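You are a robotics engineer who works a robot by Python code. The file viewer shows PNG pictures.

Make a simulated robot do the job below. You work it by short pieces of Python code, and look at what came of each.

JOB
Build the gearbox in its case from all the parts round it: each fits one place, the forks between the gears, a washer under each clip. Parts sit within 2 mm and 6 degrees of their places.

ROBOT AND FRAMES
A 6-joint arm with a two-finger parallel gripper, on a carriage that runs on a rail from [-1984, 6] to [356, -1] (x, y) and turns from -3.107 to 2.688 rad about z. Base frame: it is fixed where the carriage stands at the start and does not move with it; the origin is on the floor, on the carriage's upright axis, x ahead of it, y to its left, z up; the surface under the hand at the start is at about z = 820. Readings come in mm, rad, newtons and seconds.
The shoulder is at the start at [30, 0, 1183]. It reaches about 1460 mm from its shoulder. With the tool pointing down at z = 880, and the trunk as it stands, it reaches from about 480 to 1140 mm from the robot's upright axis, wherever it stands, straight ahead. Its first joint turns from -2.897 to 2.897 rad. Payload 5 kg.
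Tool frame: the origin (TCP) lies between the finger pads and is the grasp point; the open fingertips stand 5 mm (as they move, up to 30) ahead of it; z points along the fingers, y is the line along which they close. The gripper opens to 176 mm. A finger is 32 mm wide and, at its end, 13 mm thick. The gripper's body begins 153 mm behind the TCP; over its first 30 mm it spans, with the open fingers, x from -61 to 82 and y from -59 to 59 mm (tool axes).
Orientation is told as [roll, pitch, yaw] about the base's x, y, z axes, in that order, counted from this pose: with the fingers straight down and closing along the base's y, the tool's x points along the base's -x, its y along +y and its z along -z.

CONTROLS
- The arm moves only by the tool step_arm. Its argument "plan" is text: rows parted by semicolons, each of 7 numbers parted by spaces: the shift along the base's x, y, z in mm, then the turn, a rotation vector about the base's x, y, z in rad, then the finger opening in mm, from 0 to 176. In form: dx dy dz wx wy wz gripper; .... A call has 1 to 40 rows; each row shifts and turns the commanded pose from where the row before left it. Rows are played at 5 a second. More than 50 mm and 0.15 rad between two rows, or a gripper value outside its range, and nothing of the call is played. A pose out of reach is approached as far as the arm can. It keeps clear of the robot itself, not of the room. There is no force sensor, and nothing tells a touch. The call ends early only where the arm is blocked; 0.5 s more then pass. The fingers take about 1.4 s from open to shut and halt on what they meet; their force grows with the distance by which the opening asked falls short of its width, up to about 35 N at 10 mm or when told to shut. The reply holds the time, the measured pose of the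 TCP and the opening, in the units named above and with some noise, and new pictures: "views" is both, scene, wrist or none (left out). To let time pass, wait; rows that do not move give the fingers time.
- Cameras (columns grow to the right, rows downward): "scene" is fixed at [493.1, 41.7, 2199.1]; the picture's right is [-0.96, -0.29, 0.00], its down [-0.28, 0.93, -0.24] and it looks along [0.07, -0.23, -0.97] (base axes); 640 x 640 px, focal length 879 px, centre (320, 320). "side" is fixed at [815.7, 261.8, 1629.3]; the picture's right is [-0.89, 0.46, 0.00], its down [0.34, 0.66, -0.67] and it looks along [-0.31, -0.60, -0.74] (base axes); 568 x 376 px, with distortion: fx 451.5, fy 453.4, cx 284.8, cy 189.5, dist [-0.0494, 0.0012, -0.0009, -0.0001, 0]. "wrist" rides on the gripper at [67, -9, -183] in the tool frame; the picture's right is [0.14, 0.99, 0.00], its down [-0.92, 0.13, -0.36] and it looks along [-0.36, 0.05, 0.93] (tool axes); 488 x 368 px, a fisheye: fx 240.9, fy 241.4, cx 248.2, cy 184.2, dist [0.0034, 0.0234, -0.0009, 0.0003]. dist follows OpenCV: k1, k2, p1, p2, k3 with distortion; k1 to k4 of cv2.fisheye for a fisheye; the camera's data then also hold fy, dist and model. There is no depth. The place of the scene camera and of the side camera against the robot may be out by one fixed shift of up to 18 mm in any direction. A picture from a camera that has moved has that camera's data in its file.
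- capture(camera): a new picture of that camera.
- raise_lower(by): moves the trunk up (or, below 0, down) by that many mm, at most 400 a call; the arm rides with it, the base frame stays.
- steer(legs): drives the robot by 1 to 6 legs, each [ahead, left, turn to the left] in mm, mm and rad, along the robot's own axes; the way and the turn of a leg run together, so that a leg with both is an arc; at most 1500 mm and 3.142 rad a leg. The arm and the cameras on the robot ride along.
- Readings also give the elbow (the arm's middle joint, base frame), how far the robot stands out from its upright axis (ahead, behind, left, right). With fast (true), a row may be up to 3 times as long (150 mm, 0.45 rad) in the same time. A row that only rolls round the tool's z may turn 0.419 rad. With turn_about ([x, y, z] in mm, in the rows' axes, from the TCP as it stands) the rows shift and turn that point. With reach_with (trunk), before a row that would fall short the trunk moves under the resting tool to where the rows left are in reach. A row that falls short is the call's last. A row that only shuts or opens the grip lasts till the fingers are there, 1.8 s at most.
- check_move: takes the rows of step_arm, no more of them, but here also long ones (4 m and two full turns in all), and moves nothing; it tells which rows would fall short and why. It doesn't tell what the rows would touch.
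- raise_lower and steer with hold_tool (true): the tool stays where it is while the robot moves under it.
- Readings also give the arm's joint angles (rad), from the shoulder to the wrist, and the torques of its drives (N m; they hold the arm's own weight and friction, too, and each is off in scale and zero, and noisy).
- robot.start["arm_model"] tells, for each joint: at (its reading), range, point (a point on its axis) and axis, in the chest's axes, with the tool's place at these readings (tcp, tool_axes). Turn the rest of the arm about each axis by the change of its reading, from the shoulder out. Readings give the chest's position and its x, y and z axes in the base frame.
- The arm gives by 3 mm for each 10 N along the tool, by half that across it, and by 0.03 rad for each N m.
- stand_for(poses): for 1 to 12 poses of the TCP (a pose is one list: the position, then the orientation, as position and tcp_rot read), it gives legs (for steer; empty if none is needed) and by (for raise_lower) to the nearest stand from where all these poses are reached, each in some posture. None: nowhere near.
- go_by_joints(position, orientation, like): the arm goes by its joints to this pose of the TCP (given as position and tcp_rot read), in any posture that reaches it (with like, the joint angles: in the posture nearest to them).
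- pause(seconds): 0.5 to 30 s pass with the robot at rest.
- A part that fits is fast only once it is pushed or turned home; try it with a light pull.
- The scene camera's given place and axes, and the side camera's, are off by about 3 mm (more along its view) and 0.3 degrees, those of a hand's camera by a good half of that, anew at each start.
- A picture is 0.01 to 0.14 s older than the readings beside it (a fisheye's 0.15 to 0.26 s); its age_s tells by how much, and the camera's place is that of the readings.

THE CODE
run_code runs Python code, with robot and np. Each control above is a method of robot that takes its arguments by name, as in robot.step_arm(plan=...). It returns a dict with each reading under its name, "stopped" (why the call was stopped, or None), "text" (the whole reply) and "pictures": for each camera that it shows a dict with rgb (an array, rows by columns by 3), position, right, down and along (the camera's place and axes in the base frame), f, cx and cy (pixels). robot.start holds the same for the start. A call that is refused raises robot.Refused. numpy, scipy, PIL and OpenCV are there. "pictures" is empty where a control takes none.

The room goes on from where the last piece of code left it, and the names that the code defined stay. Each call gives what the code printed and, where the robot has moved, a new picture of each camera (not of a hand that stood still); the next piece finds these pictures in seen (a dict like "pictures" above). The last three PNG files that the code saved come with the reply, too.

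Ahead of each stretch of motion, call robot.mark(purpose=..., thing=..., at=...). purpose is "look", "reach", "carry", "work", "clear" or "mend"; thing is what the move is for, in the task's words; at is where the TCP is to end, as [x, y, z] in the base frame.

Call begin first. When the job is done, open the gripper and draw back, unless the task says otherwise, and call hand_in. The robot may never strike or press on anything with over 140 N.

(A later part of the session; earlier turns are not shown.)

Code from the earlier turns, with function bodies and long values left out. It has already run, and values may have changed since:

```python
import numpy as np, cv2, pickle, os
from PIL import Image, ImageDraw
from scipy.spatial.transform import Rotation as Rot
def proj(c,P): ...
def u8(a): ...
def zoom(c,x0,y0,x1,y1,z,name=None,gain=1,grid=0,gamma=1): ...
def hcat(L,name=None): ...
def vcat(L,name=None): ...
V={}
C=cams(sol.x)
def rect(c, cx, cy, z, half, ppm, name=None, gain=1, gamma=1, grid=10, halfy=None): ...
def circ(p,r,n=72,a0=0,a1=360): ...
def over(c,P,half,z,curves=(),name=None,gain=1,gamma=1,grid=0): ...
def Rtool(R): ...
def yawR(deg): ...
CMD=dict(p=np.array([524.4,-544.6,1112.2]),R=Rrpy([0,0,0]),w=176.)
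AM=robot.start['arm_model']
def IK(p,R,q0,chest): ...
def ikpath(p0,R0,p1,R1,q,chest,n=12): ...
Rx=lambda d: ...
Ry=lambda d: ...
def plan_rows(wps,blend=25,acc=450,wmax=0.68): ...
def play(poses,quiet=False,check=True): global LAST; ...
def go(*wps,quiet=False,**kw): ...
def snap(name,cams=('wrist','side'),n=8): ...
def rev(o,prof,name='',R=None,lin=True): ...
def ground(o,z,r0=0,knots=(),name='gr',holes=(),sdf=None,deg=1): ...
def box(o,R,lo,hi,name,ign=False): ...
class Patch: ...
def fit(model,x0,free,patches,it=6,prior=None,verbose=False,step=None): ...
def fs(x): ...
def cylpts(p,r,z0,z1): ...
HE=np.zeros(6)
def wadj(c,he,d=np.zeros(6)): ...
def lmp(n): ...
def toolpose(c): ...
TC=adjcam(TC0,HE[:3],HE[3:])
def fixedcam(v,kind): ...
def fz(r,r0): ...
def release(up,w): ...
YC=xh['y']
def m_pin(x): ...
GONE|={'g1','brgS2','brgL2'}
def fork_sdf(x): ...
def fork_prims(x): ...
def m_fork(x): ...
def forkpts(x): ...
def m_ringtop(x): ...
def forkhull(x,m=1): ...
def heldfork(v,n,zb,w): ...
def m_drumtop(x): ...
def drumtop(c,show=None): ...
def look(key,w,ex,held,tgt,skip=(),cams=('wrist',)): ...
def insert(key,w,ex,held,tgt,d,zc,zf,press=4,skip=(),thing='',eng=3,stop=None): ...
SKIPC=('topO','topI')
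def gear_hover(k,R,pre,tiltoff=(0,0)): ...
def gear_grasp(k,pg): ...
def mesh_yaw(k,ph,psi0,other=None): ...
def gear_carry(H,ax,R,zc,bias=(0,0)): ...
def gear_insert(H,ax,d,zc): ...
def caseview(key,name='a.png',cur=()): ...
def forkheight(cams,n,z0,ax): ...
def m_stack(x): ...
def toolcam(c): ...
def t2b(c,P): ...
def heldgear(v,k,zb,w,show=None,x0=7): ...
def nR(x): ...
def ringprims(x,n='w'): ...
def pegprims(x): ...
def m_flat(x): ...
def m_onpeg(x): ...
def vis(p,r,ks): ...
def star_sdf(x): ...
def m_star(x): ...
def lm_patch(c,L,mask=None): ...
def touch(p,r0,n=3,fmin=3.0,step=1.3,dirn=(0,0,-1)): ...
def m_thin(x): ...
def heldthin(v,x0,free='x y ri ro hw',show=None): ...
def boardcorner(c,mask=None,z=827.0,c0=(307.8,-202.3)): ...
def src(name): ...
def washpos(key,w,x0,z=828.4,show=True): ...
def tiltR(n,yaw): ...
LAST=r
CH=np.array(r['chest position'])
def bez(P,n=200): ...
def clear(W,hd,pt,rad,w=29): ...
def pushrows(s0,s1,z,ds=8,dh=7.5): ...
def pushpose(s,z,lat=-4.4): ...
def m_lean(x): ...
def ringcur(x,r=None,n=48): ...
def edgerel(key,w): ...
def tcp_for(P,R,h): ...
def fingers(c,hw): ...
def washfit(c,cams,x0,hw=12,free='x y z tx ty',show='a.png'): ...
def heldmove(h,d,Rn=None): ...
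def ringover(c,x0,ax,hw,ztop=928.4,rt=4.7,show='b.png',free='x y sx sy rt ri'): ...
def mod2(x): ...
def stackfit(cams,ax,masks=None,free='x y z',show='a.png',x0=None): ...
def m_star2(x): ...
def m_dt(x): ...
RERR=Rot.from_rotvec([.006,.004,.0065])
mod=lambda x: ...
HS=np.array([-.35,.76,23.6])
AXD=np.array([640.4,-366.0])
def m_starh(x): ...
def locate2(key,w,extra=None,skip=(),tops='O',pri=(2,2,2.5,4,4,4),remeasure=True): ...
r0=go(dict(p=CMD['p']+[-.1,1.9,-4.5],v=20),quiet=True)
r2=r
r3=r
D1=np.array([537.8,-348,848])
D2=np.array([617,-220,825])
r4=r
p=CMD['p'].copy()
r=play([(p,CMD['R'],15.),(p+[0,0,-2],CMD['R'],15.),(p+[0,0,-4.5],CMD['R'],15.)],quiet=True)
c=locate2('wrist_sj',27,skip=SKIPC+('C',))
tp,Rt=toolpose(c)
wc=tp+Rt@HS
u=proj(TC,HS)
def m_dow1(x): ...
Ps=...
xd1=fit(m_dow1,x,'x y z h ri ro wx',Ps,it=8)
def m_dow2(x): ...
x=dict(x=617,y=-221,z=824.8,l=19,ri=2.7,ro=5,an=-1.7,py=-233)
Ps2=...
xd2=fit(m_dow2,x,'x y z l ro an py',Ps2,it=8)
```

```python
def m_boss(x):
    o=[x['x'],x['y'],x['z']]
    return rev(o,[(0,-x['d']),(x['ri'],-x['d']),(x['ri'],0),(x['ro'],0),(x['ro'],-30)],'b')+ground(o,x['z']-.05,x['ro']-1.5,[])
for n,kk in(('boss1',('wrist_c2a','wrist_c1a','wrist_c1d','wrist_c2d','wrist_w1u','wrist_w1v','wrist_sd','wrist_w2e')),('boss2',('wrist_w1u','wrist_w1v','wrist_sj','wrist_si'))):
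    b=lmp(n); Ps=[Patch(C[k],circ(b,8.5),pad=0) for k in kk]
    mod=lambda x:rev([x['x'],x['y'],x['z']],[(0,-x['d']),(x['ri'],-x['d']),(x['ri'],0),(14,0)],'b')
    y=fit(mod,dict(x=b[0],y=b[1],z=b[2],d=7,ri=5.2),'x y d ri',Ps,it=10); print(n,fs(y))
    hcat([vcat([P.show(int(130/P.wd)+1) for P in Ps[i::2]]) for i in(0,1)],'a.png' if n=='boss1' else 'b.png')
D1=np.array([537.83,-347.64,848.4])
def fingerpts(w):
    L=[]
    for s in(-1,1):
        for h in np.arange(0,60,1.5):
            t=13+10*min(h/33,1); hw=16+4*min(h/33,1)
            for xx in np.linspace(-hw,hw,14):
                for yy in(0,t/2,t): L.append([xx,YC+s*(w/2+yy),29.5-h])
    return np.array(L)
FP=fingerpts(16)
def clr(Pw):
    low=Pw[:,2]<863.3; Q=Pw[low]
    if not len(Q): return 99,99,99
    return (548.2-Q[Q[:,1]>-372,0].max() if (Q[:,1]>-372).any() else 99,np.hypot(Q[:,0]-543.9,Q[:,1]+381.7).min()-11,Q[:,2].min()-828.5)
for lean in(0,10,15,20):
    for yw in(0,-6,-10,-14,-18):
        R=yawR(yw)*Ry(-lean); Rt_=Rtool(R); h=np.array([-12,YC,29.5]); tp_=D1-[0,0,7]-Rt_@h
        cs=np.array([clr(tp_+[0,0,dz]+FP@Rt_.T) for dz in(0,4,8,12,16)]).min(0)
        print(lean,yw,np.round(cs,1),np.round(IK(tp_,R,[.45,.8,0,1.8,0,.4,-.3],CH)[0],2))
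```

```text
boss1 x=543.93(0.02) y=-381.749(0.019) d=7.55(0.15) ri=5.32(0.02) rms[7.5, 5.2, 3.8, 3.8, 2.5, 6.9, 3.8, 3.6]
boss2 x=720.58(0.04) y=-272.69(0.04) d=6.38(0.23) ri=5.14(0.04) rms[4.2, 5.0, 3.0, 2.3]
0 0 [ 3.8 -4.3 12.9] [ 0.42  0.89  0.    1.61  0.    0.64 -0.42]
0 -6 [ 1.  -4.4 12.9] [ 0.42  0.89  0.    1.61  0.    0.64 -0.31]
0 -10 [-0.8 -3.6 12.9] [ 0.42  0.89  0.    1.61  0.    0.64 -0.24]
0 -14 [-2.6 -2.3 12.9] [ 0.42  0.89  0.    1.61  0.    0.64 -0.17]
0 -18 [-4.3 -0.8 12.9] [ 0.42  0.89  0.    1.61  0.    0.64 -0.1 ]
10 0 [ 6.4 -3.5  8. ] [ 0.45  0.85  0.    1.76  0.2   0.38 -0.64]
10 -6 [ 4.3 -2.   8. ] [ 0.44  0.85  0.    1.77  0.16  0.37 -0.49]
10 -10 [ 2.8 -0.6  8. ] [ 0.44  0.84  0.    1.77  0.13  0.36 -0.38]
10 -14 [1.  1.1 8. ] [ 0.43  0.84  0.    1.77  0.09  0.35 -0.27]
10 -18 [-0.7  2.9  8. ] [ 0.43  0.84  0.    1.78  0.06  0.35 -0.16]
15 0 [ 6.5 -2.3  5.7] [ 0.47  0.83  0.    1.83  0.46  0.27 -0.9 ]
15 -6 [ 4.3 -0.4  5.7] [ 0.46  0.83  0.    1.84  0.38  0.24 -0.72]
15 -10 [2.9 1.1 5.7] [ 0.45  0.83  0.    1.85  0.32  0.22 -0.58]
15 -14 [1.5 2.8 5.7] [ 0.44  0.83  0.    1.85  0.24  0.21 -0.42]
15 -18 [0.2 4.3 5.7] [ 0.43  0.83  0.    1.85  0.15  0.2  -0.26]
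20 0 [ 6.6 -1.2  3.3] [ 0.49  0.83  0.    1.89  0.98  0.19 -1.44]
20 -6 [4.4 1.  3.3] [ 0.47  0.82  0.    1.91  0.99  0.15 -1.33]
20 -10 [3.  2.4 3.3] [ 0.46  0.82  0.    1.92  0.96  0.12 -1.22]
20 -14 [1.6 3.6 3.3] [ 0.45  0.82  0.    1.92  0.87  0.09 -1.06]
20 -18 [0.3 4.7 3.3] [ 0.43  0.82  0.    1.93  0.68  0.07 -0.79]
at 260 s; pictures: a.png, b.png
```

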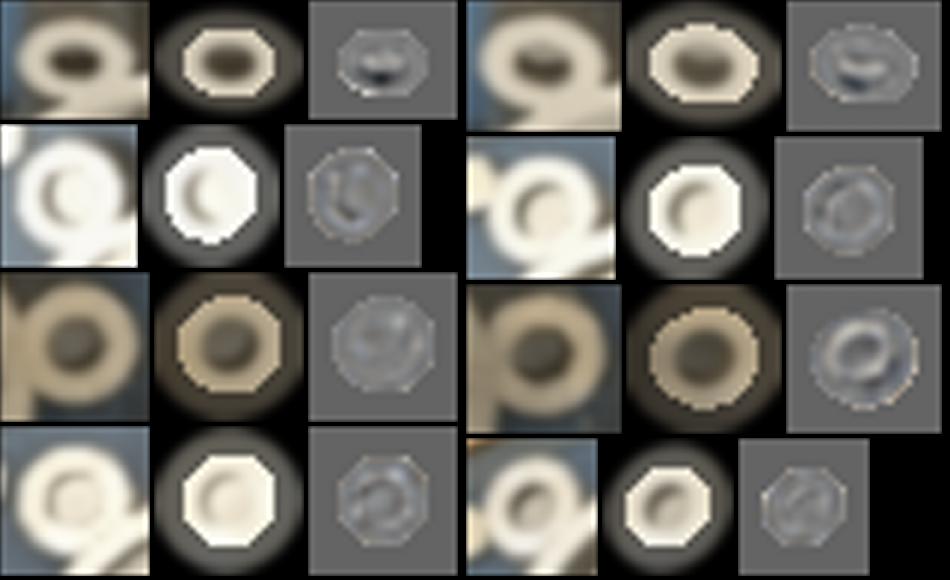

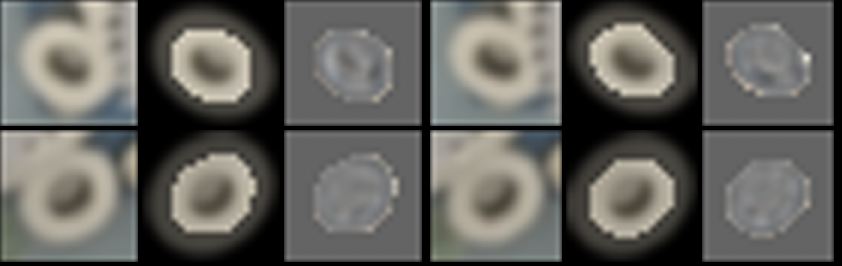

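```python
robot.mark(purpose="clear",thing="star",at=list(np.round(CMD['p']+[0,0,40],1)))
release(5,35)
Rd_true=yawR(-12)*Ry(-15); Rd=RERR.inv()*Rd_true; Td=Rtool(Rd_true)
HD=np.array([-12,YC,29.5]); tgt=D1-[0,0,7]-Td@HD; OFFB=np.array([1.2,1.8,-.3]); ph=tgt-Td[:,2]*25-OFFB; print(tgt,ph)
p=CMD['p'].copy()
robot.mark(purpose="reach",thing="first dowel",at=list(np.round(tgt,1)))
rows=plan_rows([dict(p=p+[0,0,34],v=90,b=10),dict(p=[525,-348,968],R=RERR.inv()*yawR(-14)*Ry(-11),w=16.5,v=220,b=35),dict(p=ph-Td[:,2]*22,R=Rd,v=200,b=12),dict(p=ph,v=70)])
q=np.array(LAST['joint angles'])
for P_,R_,w_ in rows:
    q,e,m=IK(P_,R_,q,CH); print(np.round(P_),w_,np.round(q,2),round((P_+FP@Rtool(R_).T)[:,2].min()))
r0=play(rows)
snap('d1a',('wrist','side','scene')); c=locate2('wrist_d1a',16.5,skip=SKIPC,tops='')
Dc=fixedcam(V['side_d1a'],'side'); Sc=fixedcam(V['scene_d1a'],'scene')
tp,Rt=toolpose(c); print('grip point in tool',Rt.T@(D1-[0,0,7]-tp))
hcat([over(c,D1,40,7,[cylpts(D1,5,828.4,848.4)],gamma=.8),over(Dc,[633,-340,920],30,8,gamma=.8),over(Sc,[633,-340,920],40,6)],'a.png')
```

```text
[ 518.9  -344.23  866.79] [ 511.37 -344.68  891.24]
[ 640. -369.  949.] 35.0 [ 0.39  0.95  0.    1.25 -0.    0.94 -0.01] 919
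[ 640. -369.  966.] 35.0 [ 0.39  0.94  0.    1.24 -0.    0.96 -0.01] 936
[ 631. -367.  975.] 16.5 [ 0.39  0.91  0.    1.28 -0.    0.93 -0.02] 945
[ 599. -361.  973.] 16.5 [ 0.4   0.85  0.    1.44  0.01  0.78 -0.07] 942
[ 559. -354.  970.] 16.5 [ 0.42  0.77  0.    1.62  0.03  0.6  -0.15] 939
[ 526. -348.  958.] 16.5 [ 0.43  0.73  0.    1.77  0.08  0.44 -0.25] 926
[ 512. -345.  930.] 16.5 [ 0.44  0.74  0.    1.84  0.15  0.32 -0.36] 898
[ 507. -344.  911.] 16.5 [ 0.45  0.76  0.    1.87  0.22  0.25 -0.44] 878
[ 509. -344.  899.] 16.5 [ 0.45  0.78  0.    1.87  0.24  0.24 -0.46] 866
[ 511. -345.  891.] 16.5 [ 0.45  0.79  0.    1.87  0.25  0.23 -0.47] 858
t 263.3 cmd [ 511.37 -344.68  891.24] err [0.3 1.  1.2] rot(mrad) [5. 4. 4.] w 16.6 tq [-2.25, -66.73, -1.44, -14.86, -0.03, -0.52, -0.1] chest z 1183.2
wrist_d1a sock1(0.0,-0.0) sock2(-0.0,0.1) D(0.1,0.0)
  tcp-cmd seen [-0.67  2.   -0.05] rot [3.7 5.4 3.5] read [0.3 1.  1.2]
grip point in tool [-13.79   1.    55.22]
at 263 s; pictures: scene, wrist, side, a.png
```

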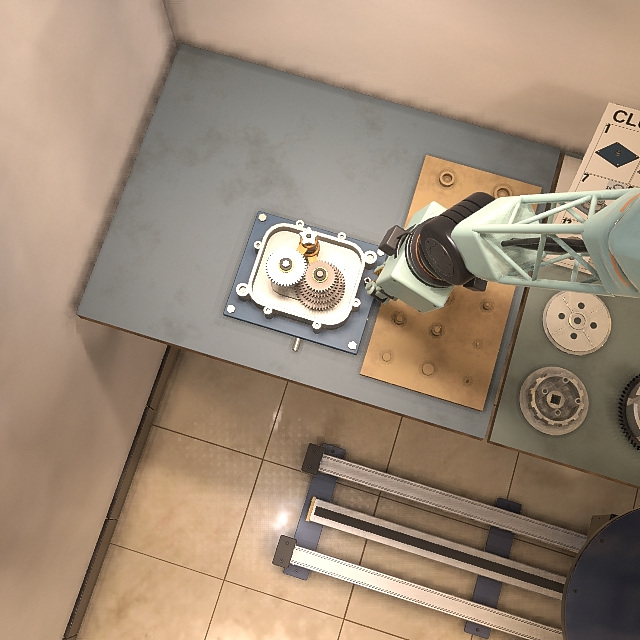

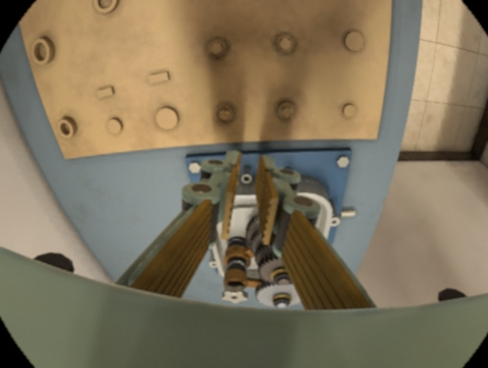

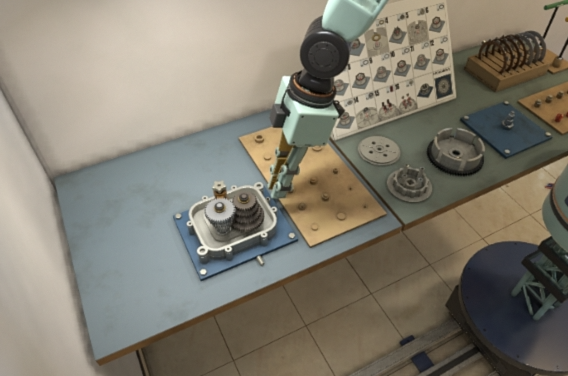

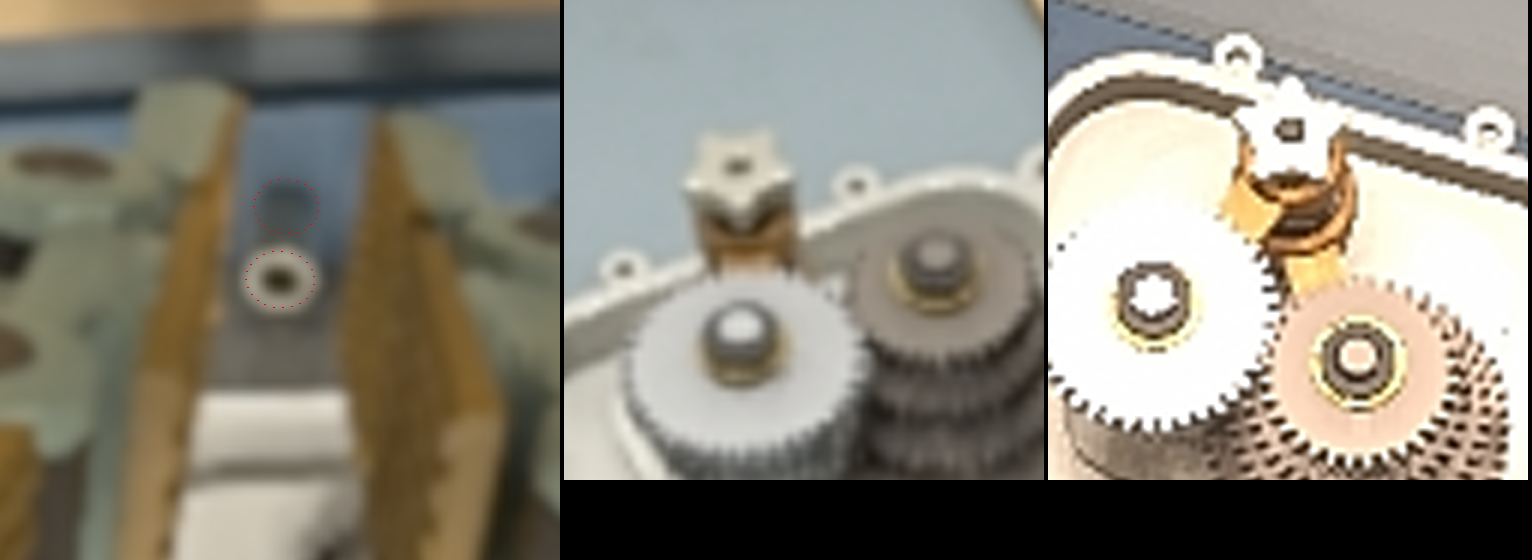

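```python
d=Rt.T@(D1-[0,0,7]-tp)
r=go(dict(p=CMD['p']+Rt@((d-HD)-[0,0,10]),v=45),quiet=True); print(fz(r,r0))
def dow1(key,w=16.5):
    snap(key,('wrist',)); c=locate2('wrist_'+key,w,skip=SKIPC,tops=''); tp,Rt=toolpose(c)
    mod=lambda x:rev([x['x'],x['y'],x['z']],[(x['ri'],-20),(x['ri'],0),(x['ro'],0),(x['ro'],-20)],'d')+fingers(c,w/2)+ground([x['x'],x['y']],828.4,0,[(6,4)],deg=2)
    P=Patch(c,circ(D1,6.5),pad=1); x=fit(mod,dict(x=D1[0],y=D1[1],z=D1[2],ri=2.8,ro=5.3),'x y',[P],it=8)
    g=np.array([x['x'],x['y'],x['z']-7]); d=Rt.T@(g-tp); print(fs(x),'grip point in tool',np.round(d,2),'clear',np.round(clr(tp+FP@Rt.T),1)); return c,d,Rt
c,d,Rt=dow1('d1b')
L=[over(c,D1,28,9,[cylpts(D1,5,828.4,848.4)],gamma=.8)]
if abs(d[1]-YC)<1.8 and abs(d[0]+12)<2.5:
    mv=Rt@(d-HD); r=go(dict(p=CMD['p']+mv-Rt[:,2]*7,v=20,b=1),dict(p=CMD['p']+mv,v=20),quiet=True); print(fz(r,r0))
    c,d,Rt=dow1('d1c'); L.append(over(c,D1,28,9,[cylpts(D1,5,828.4,848.4)],gamma=.8))
hcat(L,'a.png')
```

```text
1.8634486252392124
wrist_d1b sock1(-0.0,0.1) D(0.0,0.0)
  tcp-cmd seen [-0.07  2.86 -0.29] rot [3.8 6.4 2.9] read [ 1.7  2.2 -0.2]
x=537.78(0.03) y=-347.67(0.05) rms[3.9] grip point in tool [-11.66  -0.4   39.13] clear [ 4.1  4.7 15. ]
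-0.6953626390908818
wrist_d1c sock1(0.0,0.1) D(-0.0,-0.0)
  tcp-cmd seen [0.74 1.55 0.53] rot [1.7 4.1 2.5] read [ 2.6  1.  -0.4]
x=537.77(0.03) y=-347.41(0.04) rms[3.6] grip point in tool [-10.62   2.02  30.03] clear [1.3 0.6 6.4]
at 265 s; pictures: scene, wrist, side, a.png
```

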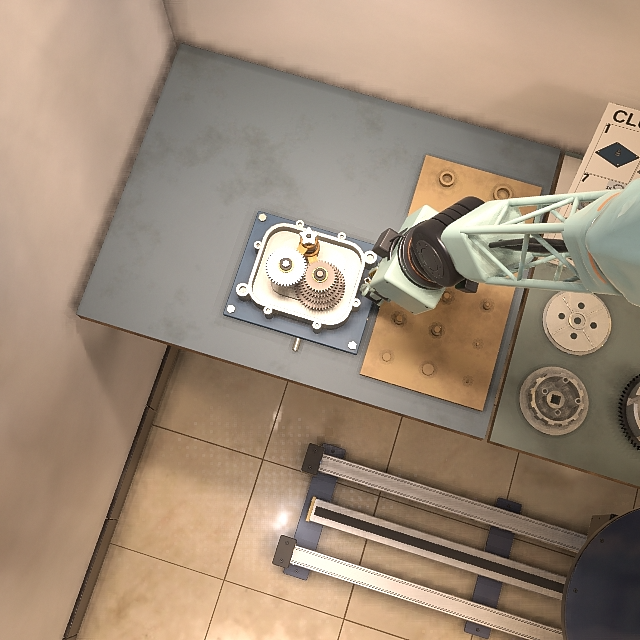

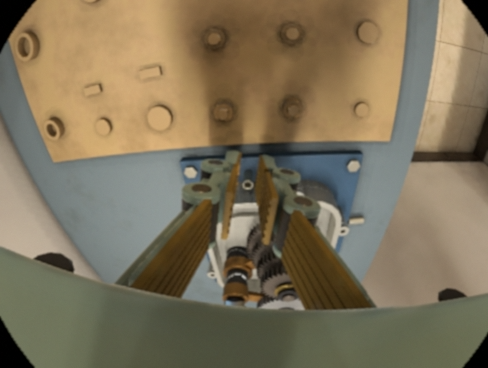

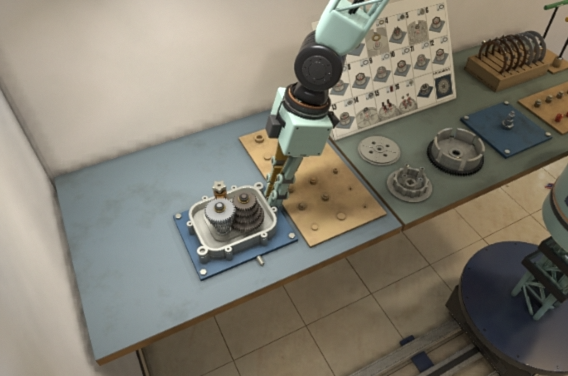

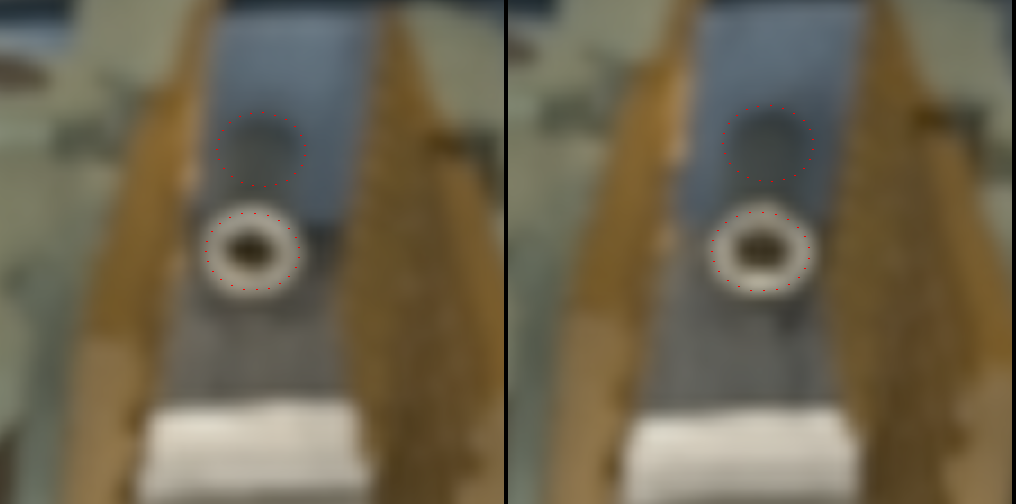

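```python
pt=CMD['p']+Rt@np.array([.6,1.0,.9])
r=play([(pt,CMD['R'],16.5),(pt,CMD['R'],16.5),(pt,CMD['R'],2.)]); print(fz(r,r0))
c,d,Rt=dow1('d1d',r['width']); tp,Rt=toolpose(c)
over(c,D1,24,13,[cylpts(D1,5,828.4,848.4)],'a.png',gamma=.7)
```

```text
t 266.0 cmd [ 518.86 -345.94  866.09] err [ 2.2  0.9 -0.3] rot(mrad) [4. 2. 3.] w 9.6 tq [-2.01, -67.41, -0.72, -14.87, 0.13, -0.59, 0.07] chest z 1183.2
-0.6993355066610397
wrist_d1d sock1(-0.0,0.0) D(0.0,0.0)
  tcp-cmd seen [ 0.15  1.13 -0.57] rot [3.6 3.4 3.7] read [ 2.2  0.9 -0.3]
x=537.56(0.06) y=-348.22(0.13) rms[9.1] grip point in tool [-11.94   0.64  28.19] clear [2.1 1.6 4.3]
at 266 s; pictures: scene, wrist, side, a.png
```

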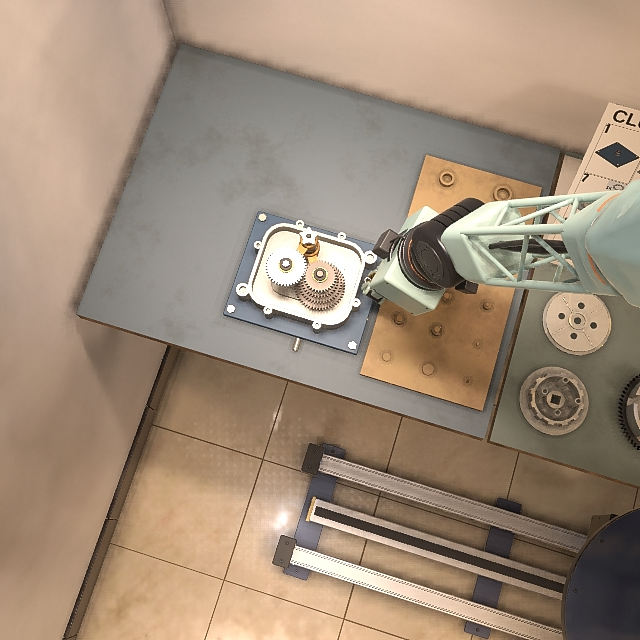

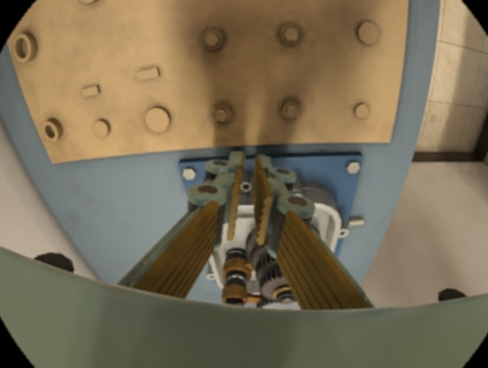

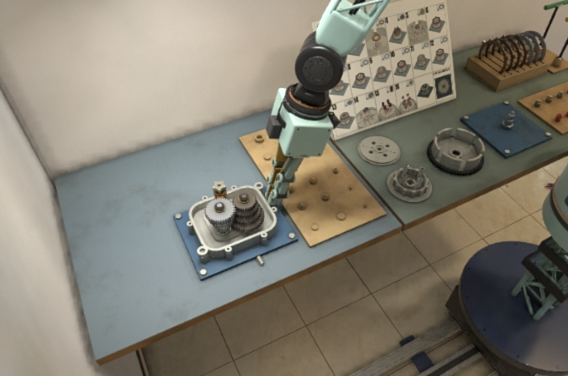

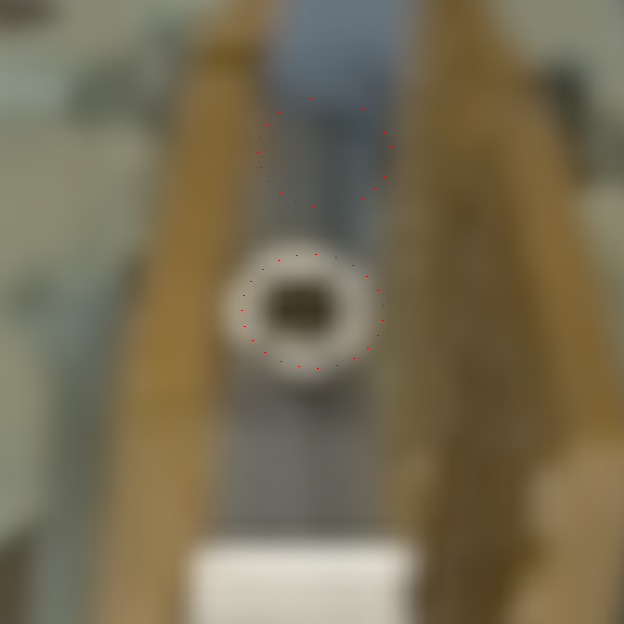

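```python
dn=Rt.T@np.array([0,0,-1.]); HB=d+13*dn; HT=d-7*dn; print(HB,dn)
B1=np.array([543.93,-381.75]); b0=tp+Rt@HB; p=CMD['p'].copy()
pt=p+np.r_[B1,866.3]-b0
robot.mark(purpose="carry",thing="first dowel",at=list(np.round(tp+np.r_[B1,855.3]-b0,1)))
r0=go(dict(p=p+[-3,0,44],v=90,b=6),dict(p=pt+[0,0,7],v=100,b=4),dict(p=pt,v=35))
def dowlook(key,ax,skip=(),w=9.6,tops=''):
    snap(key,('wrist','side','scene')); c=locate2('wrist_'+key,w,skip=SKIPC+tuple(skip),tops=tops); tp,Rt=toolpose(c)
    b=tp+Rt@HB; t=tp+Rt@HT; print('bottom',np.round(b,2),'offset',np.round(b[:2]-ax,2),'tilt',np.round((t-b)[:2]/20,3)); return c,b,t
c,b,t=dowlook('d1e',B1,('boss1',))
Dc=fixedcam(V['side_d1e'],'side'); Sc=fixedcam(V['scene_d1e'],'scene')
cur=[np.r_[circ(b,5),circ(t,5)],circ([*B1,862.8],5.3)]
hcat([over(c,b,24,11,cur,gamma=.8),over(Dc,b,16,14,cur),over(Sc,b,20,11,cur)],'a.png')
```

```text
[-8.57  0.67 40.75] [0.26 0.   0.97]
t 267.9 cmd [ 525.23 -379.48  903.99] err [ 1.7  0.4 -0.6] rot(mrad) [1. 3. 3.] w 9.6 tq [-3.24, -66.9, 1.21, -14.61, 0.13, -0.52, 0.07] chest z 1183.2
wrist_d1e sock1(0.1,-0.1) sock2(-0.0,0.2) D(-0.1,-0.0) s1(0.6,-0.1) s3(-0.2,-0.2) s4(-0.0,0.2)
  tcp-cmd seen [ 1.08  2.37 -0.77] rot [3.  2.9 2.6] read [ 1.7  0.4 -0.6]
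bottom [ 544.88 -380.55  866.11] offset [0.95 1.2 ] tilt [-0.  0.]
at 268 s; pictures: scene, wrist, side, a.png
```

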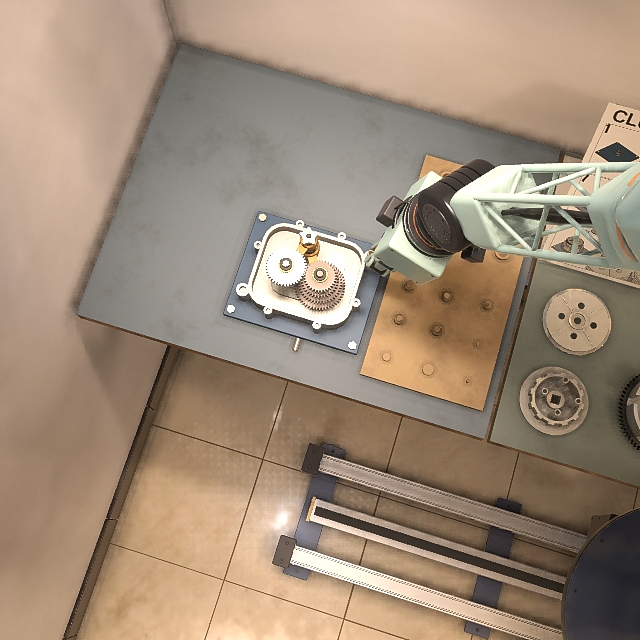

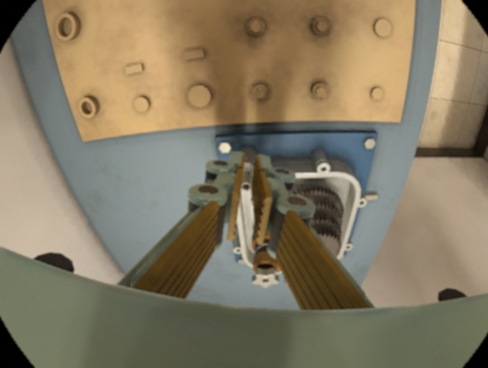

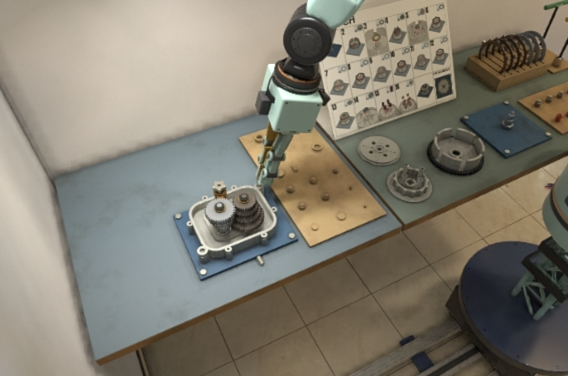

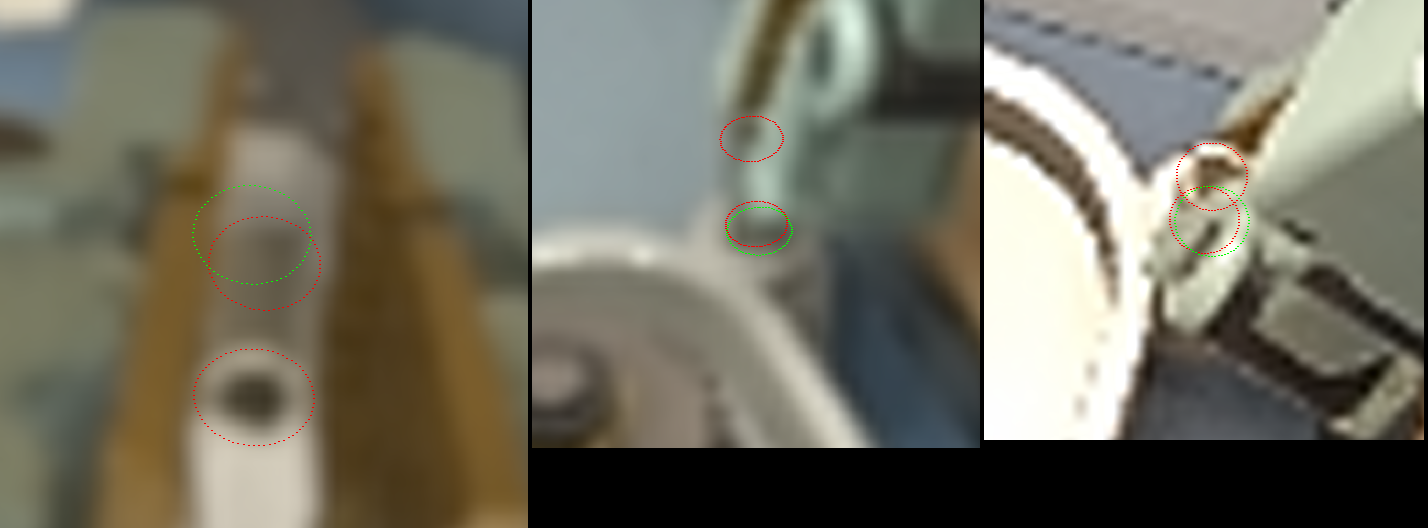

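```python
d_=b[:2]-B1
r0=go(dict(p=CMD['p']+[-d_[0],-d_[1],864.0-b[2]],v=14),quiet=True)
c,b,t=dowlook('d1f',B1,('boss1',)); d_=b[:2]-B1
if np.hypot(*d_)<1.2:
    p=CMD['p'].copy()
    r=go(dict(p=p+[-d_[0],-d_[1],-.3],v=10,b=.3),dict(p=p+[-d_[0],-d_[1],859.6-b[2]],v=12),quiet=True); print('force',fz(r,r0))
    c,b,t=dowlook('d1g',B1,('boss1',))
cur=[np.r_[circ(b,5),circ(t,5)],circ([*B1,862.8],5.3)]
hcat([over(c,b,24,11,cur,gamma=.8),over(c,b,24,11,gamma=.8)],'a.png')
```

```text
wrist_d1f sock1(0.0,-0.0) sock2(0.1,0.1) D(0.0,0.1) s3(-0.2,-0.3) s4(0.1,0.1)
  tcp-cmd seen [ 0.6   2.97 -0.59] rot [3.4 3.7 3. ] read [ 2.   0.7 -2.3]
bottom [ 543.42 -381.12  864.17] offset [-0.51  0.63] tilt [0. 0.]
force -0.03300768138217923
wrist_d1g sock1(0.0,-0.1) sock2(0.0,0.1) D(0.2,0.2) s3(-0.1,-0.1) s4(-0.6,-0.5)
  tcp-cmd seen [ 1.2   2.89 -0.07] rot [3.2 5.8 2. ] read [ 3.2  2.5 -1.3]
bottom [ 544.45 -381.87  860.09] offset [ 0.52 -0.12] tilt [0. 0.]
at 269 s; pictures: scene, wrist, side, a.png
```

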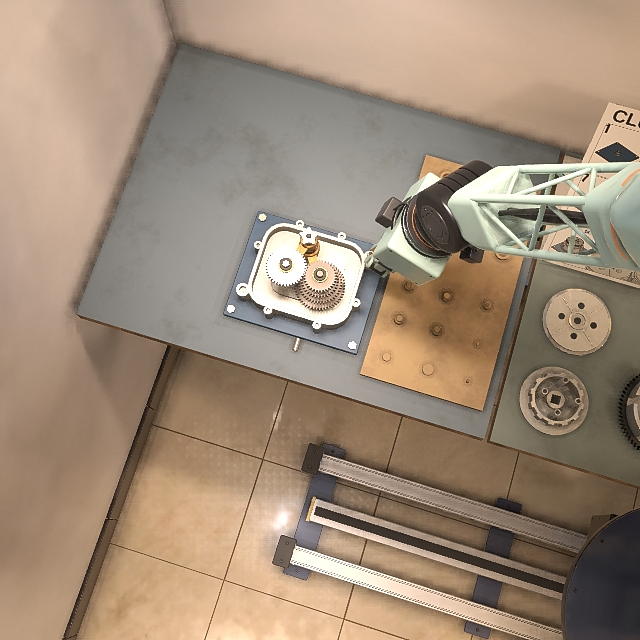

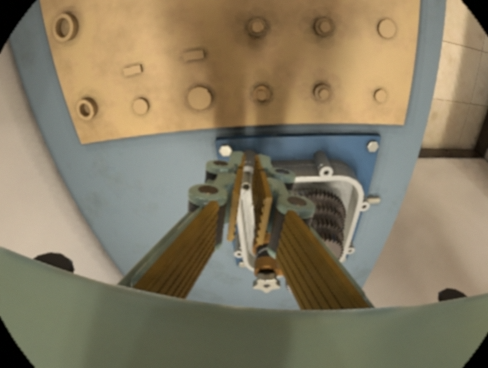

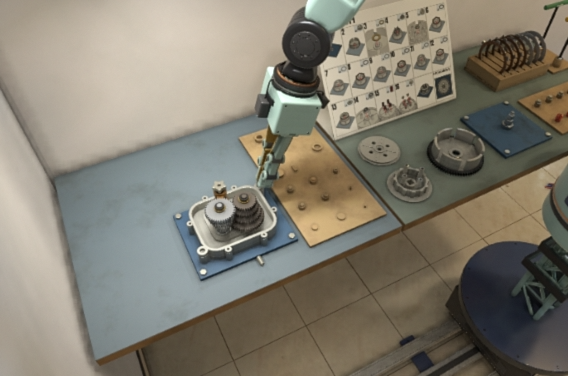

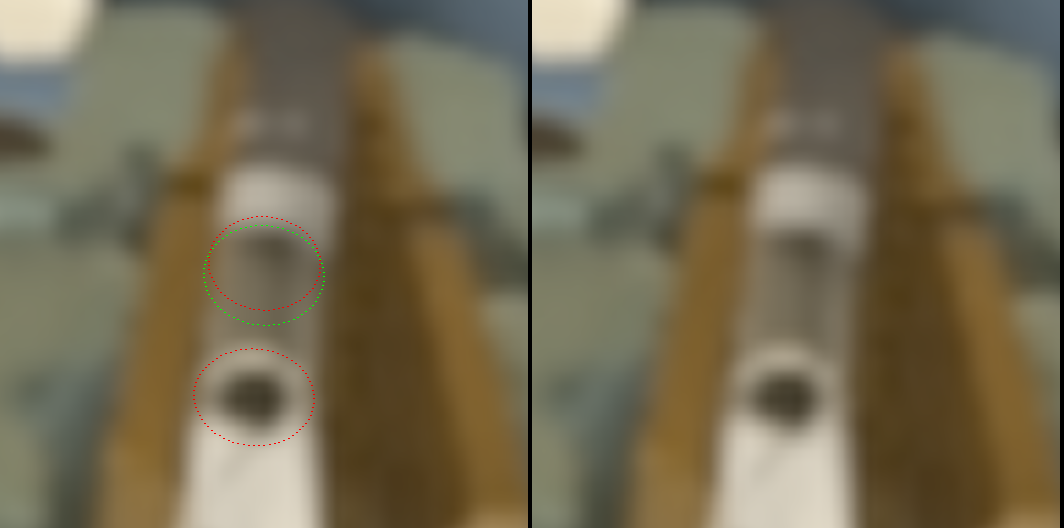

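```python
robot.mark(purpose="work",thing="first dowel",at=list(np.round(toolpose(c)[0]-[0,0,5],1)))
r=go(dict(p=CMD['p']+[-.3,0,-8.5],v=14),quiet=True); print('force',fz(r,r0),r['position'])
c,b,t=dowlook('d1h',B1,('boss1',)); tp,Rt=toolpose(c)
Pw=tp+fingerpts(9.6)@Rt.T; print('lowest finger point over the boss',Pw[np.hypot(*(Pw[:,:2]-B1).T)<11.3,2].min())
cur=[np.r_[circ(b,5),circ(t,5)],circ([*B1,862.8],5.3)]
hcat([over(c,b,24,11,cur,gamma=.8),over(c,b,24,11,gamma=.8)],'a.png')
```

```text
force 8.075264864533757 [526.8, -378.6, 890.9]
wrist_d1h sock1(-0.0,-0.2) sock2(0.1,0.2) D(0.2,0.3) s3(-0.2,-0.3) s4(-0.6,-0.3)
  tcp-cmd seen [1.12 2.96 3.06] rot [ 1.9 -1.2  2.7] read [2.3 2.7 2.1]
bottom [ 544.33 -381.83  854.85] offset [ 0.4  -0.08] tilt [-0.01  0.  ]
lowest finger point over the boss 863.739529204504
at 270 s; pictures: scene, wrist, side, a.png
```

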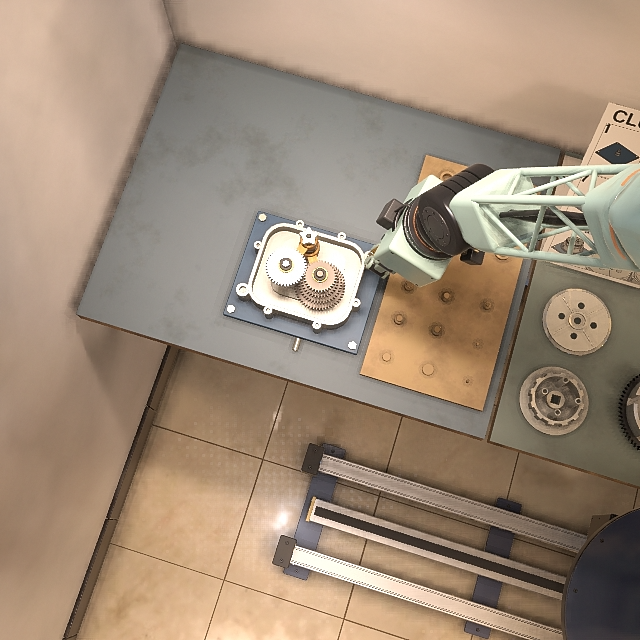

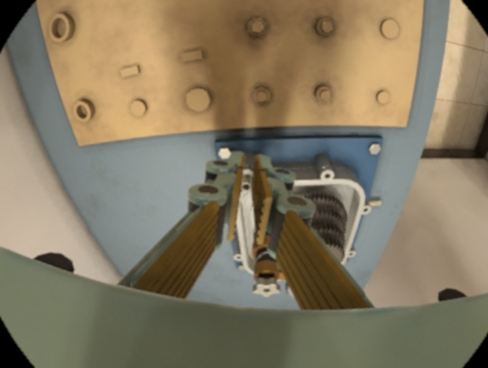

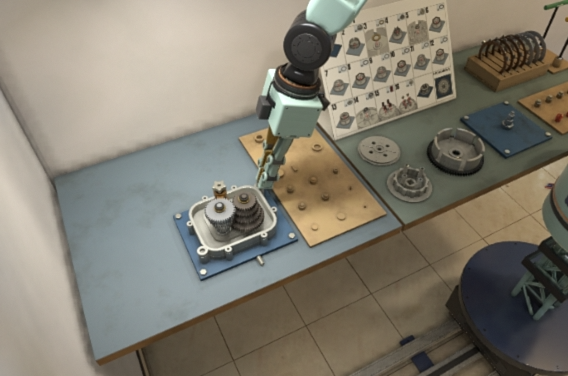

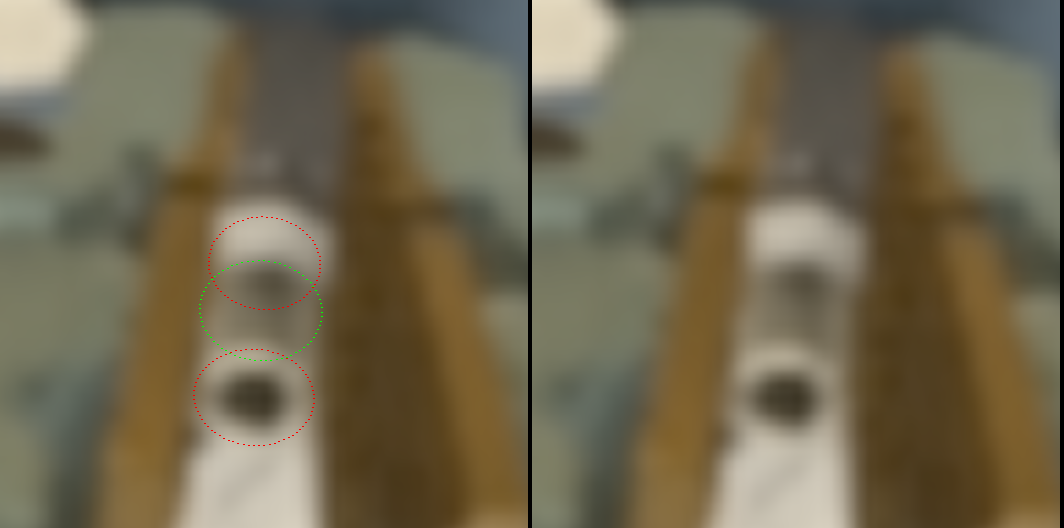

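```python
print(np.round(AM['range'],2))
B2=np.array([720.65,-272.6]); D2=np.array([616.3,-220.4,824.8]); TH=68
Rk=Rx(-TH)*yawR(-90); Tk=Rtool(Rk); HX=np.array([16-4/np.cos(np.radians(90-TH)),YC,29.5])
pk=D2+[0,10-7.3,0]-Tk@HX; print('pick tcp',pk,Tk)
qnow=np.array(LAST['joint angles'])
for cx in(-282,-130):
    ch=np.array([cx,0,1183])
    q,e,m=ikpath(CMD['p']+[0,0,60],CMD['R'],[600,-230,960],yawR(-60)*Ry(-30),qnow,ch); print(cx,np.round(q,2),e,m)
    q,e,m=ikpath([600,-230,960],yawR(-60)*Ry(-30),pk,Rk,q,ch); print(' pick',np.round(q,2),e,m); qk=q
    for az in(-28,0,20,45,60):
        R=yawR(az)*Ry(90-TH); pp=np.r_[B2,867.5]-Rtool(R)@HX
        q,e,m=ikpath(pk,Rk,pp,R,qk,ch,24); print('   az',az,np.round(q,2),e,m,'turn',round(np.degrees((R*Rk.inv()).magnitude())))
# outline of the case near boss 2
Sc=fixedcam(V['scene_d1a'],'scene')
hcat([rect(Sc,712,-278,862.8,40,7),rect(C['wrist_sj'],712,-278,862.8,40,7)],'a.png')
```

```text
[[-2.86  2.86]
 [-1.47  2.06]
 [ 0.    0.  ]
 [ 0.03  2.57]
 [-2.86  2.86]
 [-2.01  2.01]
 [-3.    3.  ]]
pick tcp [ 615.7  -194.73  846.69] [[-0.    1.    0.  ]
 [ 0.37  0.   -0.93]
 [-0.93 -0.   -0.37]]
-282 [ 0.11  0.76  0.    1.81 -1.08  0.47  1.89] 0.0 0.701
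 pick [-0.13  1.21  0.    1.47 -1.28  1.29  2.66] 0.0 0.343
   az -28 [0.3  1.48 0.   0.16 0.07 1.82 0.2 ] 20.9 0.13 turn 105
   az 0 [ 0.24  1.48  0.    0.16 -0.09  1.82 -0.25] 19.82 0.13 turn 120
   az 20 [ 0.2   1.49  0.    0.16 -0.2   1.8  -0.56] 6.37 0.13 turn 132
   az 45 [ 0.16  1.28  0.    0.66 -0.31  1.44 -0.86] 0.0 0.423 turn 149
   az 60 [ 0.14  1.19  0.    0.87 -0.37  1.25 -1.04] 0.0 0.424 turn 159
-130 [ 0.14  0.64  0.    2.16 -1.58  0.41  2.42] 0.0 0.365
 pick [-0.16  1.12  0.    1.86 -1.35  1.22  2.97] 0.0 0.034
   az -28 [0.35 1.1  0.   1.09 0.06 1.33 0.12] 0.0 0.089 turn 105
   az 0 [ 0.28  1.1   0.    1.1  -0.11  1.31 -0.23] 0.0 0.098 turn 120
   az 20 [ 0.23  1.06  0.    1.19 -0.22  1.23 -0.47] 0.0 0.103 turn 132
   az 45 [ 0.18  1.    0.    1.34 -0.36  1.05 -0.75] 0.0 0.108 turn 149
   az 60 [ 0.16  0.96  0.    1.45 -0.45  0.93 -0.9 ] 0.0 0.11 turn 159
at 270 s; pictures: a.png
```

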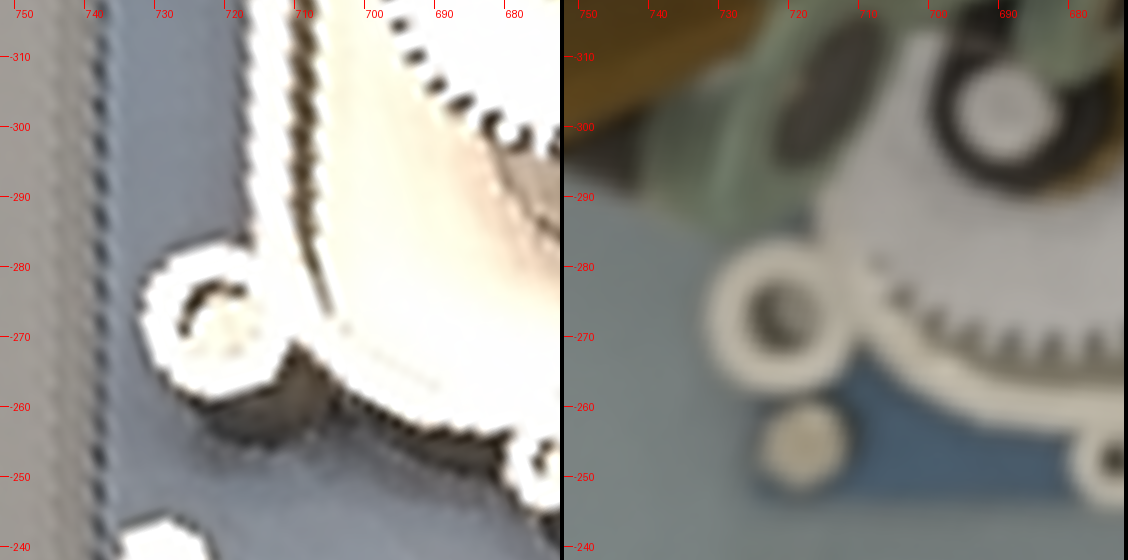

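```python
def handpts(w):
    L=[fingerpts(w)[::7]]
    L.append(np.array([[x,y,z] for x in(-22,22) for y in(-w/2-30,0,w/2+30) for z in np.arange(-30,-155,-20)]))
    L.append(np.array([[x,y,z] for x in(-95,-30,40,125) for y in(-65,0,65) for z in(-153,-220,-300,-400)]))
    return np.concatenate(L)
def height(P):
    h=np.where((P[:,1]<-165)&(P[:,0]<985),820.,0.)
    h=np.where((P[:,0]>305)&(P[:,0]<510)&(P[:,1]<-200),842,h)
    h=np.where((P[:,0]>519)&(P[:,0]<746)&(P[:,1]<-230)&(P[:,1]>-420),835,h)
    h=np.where((P[:,0]>530)&(P[:,0]<734)&(P[:,1]<-243)&(P[:,1]>-412),863,h)
    h=np.where(np.hypot(P[:,0]-543.9,P[:,1]+381.7)<8,875,h)
    for (x,y),r_,z in(((606,-314),50,885),((606,-314),36,929),((660,-314),38,929),((640.4,-366),20,929)): h=np.where(np.hypot(P[:,0]-x,P[:,1]-y)<r_,z,h)
    return h
def audit(rows,q):
    for P_,R_,w_ in rows:
        q,e,m=IK(P_,R_,q,CH); Pw=P_+handpts(w_)@Rtool(R_).T
        print(np.round(P_),w_,np.round(q,2),e,'clear',round((Pw[:,2]-height(Pw)).min()),'xmax',round(Pw[:,0].max()))
    return q
save=dict(CMD); CMD.update(p=CMD['p']+[0,0,3],w=18.)
Rkc=RERR.inv()*Rk; OFFB=np.array([1.2,2.2,0]); ph=pk-Tk[:,2]*24+[0,0,3]-OFFB; p=CMD['p'].copy()
Rmid=Rot.from_rotvec((Rkc*CMD['R'].inv()).as_rotvec()*.62)*CMD['R']
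way=[dict(p=p+[-5,0,26],v=80,b=10),dict(p=[530,-225,930],R=Rmid,v=220,b=40),dict(p=ph-Tk[:,2]*22+[0,0,6],R=Rkc,w=22,v=220,b=12),dict(p=ph,v=70)]
rows=plan_rows(way); CMD.update(save)
q=audit(rows,qnow)
```

```text
[ 523. -381.  900.] 18.0 [ 0.48  0.8   0.    1.8   0.23  0.29 -0.48] 0.0 clear 0 xmax 587
[ 520. -381.  914.] 18.0 [ 0.48  0.78  0.    1.81  0.22  0.3  -0.47] 0.0 clear 14 xmax 584
[ 520. -373.  918.] 18.0 [ 0.46  0.77  0.    1.84  0.15  0.24 -0.35] 0.0 clear 20 xmax 583
[ 521. -355.  920.] 18.0 [ 0.42  0.75  0.    1.91 -0.28  0.13  0.19] 0.0 clear 26 xmax 582
[ 523. -335.  921.] 18.0 [ 0.36  0.74  0.    1.97 -1.44  0.13  1.49] 0.0 clear 25 xmax 580
[ 524. -315.  923.] 18.0 [ 0.29  0.74  0.    2.01 -1.85  0.25  2.04] 0.0 clear 26 xmax 580
[ 525. -294.  925.] 18.0 [ 0.22  0.75  0.    2.04 -1.91  0.39  2.25] 0.0 clear 28 xmax 580
[ 527. -274.  926.] 18.0 [ 0.15  0.77  0.    2.06 -1.87  0.51  2.38] 0.0 clear 30 xmax 580
[ 528. -254.  928.] 18.0 [ 0.08  0.79  0.    2.05 -1.8   0.64  2.46] 0.0 clear 32 xmax 582
[ 531. -234.  928.] 18.0 [ 0.01  0.83  0.    2.02 -1.7   0.75  2.53] 0.0 clear 43 xmax 585
[ 541. -216.  922.] 22 [-0.05  0.88  0.    1.96 -1.6   0.86  2.57] 0.0 clear 52 xmax 596
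[ 558. -201.  911.] 22 [-0.09  0.94  0.    1.87 -1.5   0.97  2.6 ] 0.0 clear 62 xmax 615
[ 576. -186.  899.] 22 [-0.13  1.02  0.    1.76 -1.4   1.08  2.62] 0.0 clear 52 xmax 635
[ 594. -171.  887.] 22 [-0.15  1.09  0.    1.63 -1.32  1.19  2.63] 0.0 clear 43 xmax 656
[ 608. -159.  877.] 22 [-0.17  1.15  0.    1.52 -1.25  1.28  2.64] 0.0 clear 35 xmax 672
[ 614. -159.  870.] 22 [-0.17  1.18  0.    1.47 -1.24  1.32  2.64] 0.0 clear 29 xmax 680
[ 615. -168.  863.] 22 [-0.16  1.19  0.    1.46 -1.25  1.31  2.65] 0.0 clear 22 xmax 682
[ 615. -175.  859.] 22 [-0.15  1.2   0.    1.46 -1.25  1.31  2.65] 0.0 clear 17 xmax 682
at 270 s; pictures: none, as the robot has not moved
```

```python
save=dict(CMD); CMD.update(p=CMD['p']+[0,0,3],w=18.); p=CMD['p'].copy()
Ra=Rx(-8)*yawR(-24)*Ry(-1)
Rmid=Rot.from_rotvec((Rkc*Ra.inv()).as_rotvec()*.5)*Ra
way=[dict(p=p+[-4,0,26],v=80,b=10),dict(p=[530,-335,945],R=Ra,v=220,b=40),dict(p=[565,-225,935],R=Rmid,v=220,b=40),dict(p=ph-Tk[:,2]*22+[0,0,6],R=Rkc,w=22,v=220,b=12),dict(p=ph,v=70)]
rows=plan_rows(way); CMD.update(save)
q=audit(rows,qnow)
```

```text
[ 523. -381.  900.] 18.0 [ 0.48  0.8   0.    1.8   0.23  0.29 -0.48] 0.0 clear 1 xmax 587
[ 521. -381.  915.] 18.0 [ 0.48  0.78  0.    1.8   0.2   0.31 -0.45] 0.0 clear 15 xmax 586
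[ 522. -372.  923.] 18.0 [ 0.45  0.78  0.    1.78  0.05  0.36 -0.24] 0.0 clear 23 xmax 597
[ 526. -354.  934.] 18.0 [ 0.4   0.78  0.    1.73 -0.13  0.48  0.05] 0.0 clear 41 xmax 619
[ 531. -334.  942.] 18.0 [ 0.35  0.78  0.    1.69 -0.25  0.57  0.27] 0.0 clear 46 xmax 636
[ 536. -315.  943.] 18.0 [ 0.3   0.77  0.    1.73 -0.4   0.54  0.55] 0.0 clear 30 xmax 641
[ 543. -295.  941.] 18.0 [ 0.24  0.77  0.    1.78 -0.64  0.49  0.91] 0.0 clear 26 xmax 641
[ 549. -276.  940.] 18.0 [ 0.19  0.77  0.    1.82 -0.89  0.5   1.29] 0.0 clear 28 xmax 642
[ 555. -256.  938.] 18.0 [ 0.12  0.78  0.    1.84 -1.1   0.55  1.63] 0.0 clear 32 xmax 642
[ 561. -237.  936.] 18.0 [ 0.06  0.81  0.    1.85 -1.22  0.63  1.9 ] 0.0 clear 46 xmax 644
[ 569. -221.  930.] 22 [ 0.01  0.85  0.    1.83 -1.29  0.73  2.1 ] 0.0 clear 43 xmax 646
[ 577. -207.  920.] 22 [-0.04  0.9   0.    1.8  -1.32  0.84  2.26] 0.0 clear 61 xmax 651
[ 586. -195.  909.] 22 [-0.08  0.96  0.    1.75 -1.32  0.95  2.38] 0.0 clear 58 xmax 657
[ 595. -182.  898.] 22 [-0.12  1.02  0.    1.68 -1.3   1.06  2.48] 0.0 clear 49 xmax 663
[ 604. -170.  887.] 22 [-0.15  1.09  0.    1.59 -1.27  1.18  2.56] 0.0 clear 41 xmax 670
[ 611. -159.  877.] 22 [-0.17  1.15  0.    1.51 -1.24  1.28  2.62] 0.0 clear 35 xmax 676
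[ 614. -158.  871.] 22 [-0.17  1.18  0.    1.47 -1.24  1.32  2.64] 0.0 clear 30 xmax 680
[ 615. -168.  863.] 22 [-0.16  1.19  0.    1.46 -1.25  1.31  2.65] 0.0 clear 22 xmax 682
[ 615. -175.  859.] 22 [-0.15  1.2   0.    1.46 -1.25  1.31  2.65] 0.0 clear 17 xmax 682
at 270 s; pictures: none, as the robot has not moved
```

```python
robot.mark(purpose="clear",thing="first dowel",at=list(np.round(p+[-4,0,26],1)))
release(3,18); GONE.add('boss1')
robot.mark(purpose="reach",thing="second dowel",at=list(np.round(pk,1)))
r0=go(*way)
snap('d2a',('wrist','side','scene'))
Dc=fixedcam(V['side_d2a'],'side'); Sc=fixedcam(V['scene_d2a'],'scene'); c=wadj(V['wrist_d2a'],HE)
def d2cur(D): 
    a=np.linspace(0,2*np.pi,30); return np.concatenate([D+np.c_[5*np.cos(a),0*a+s*10,5*np.sin(a)] for s in(-1,1)])
Image.fromarray(u8(V['wrist_d2a']['rgb'])).resize((1220,920),Image.BICUBIC).save('a.png')
hcat([over(c,D2,30,8,[d2cur(D2)],gamma=.8),over(Dc,D2,22,10,[d2cur(D2)]),over(Sc,D2,28,8,[d2cur(D2)])],'b.png')
cu=[cylpts(B1,5,862.8,874.8)]
hcat([over(Dc,[*B1,868],16,14,cu),over(Dc,[*B1,868],16,14),over(Sc,[*B1,868],18,12,cu)],'c.png')
```

```text
t 275.5 cmd [ 614.5  -174.67  858.68] err [1.6 0.8 1.5] rot(mrad) [ 2.  6. -0.] w 21.8 tq [-4.31, -77.17, -0.47, -13.97, -1.73, 3.11, -0.1] chest z 1183.2
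at 275 s; pictures: scene, wrist, side, a.png, b.png, c.png
```

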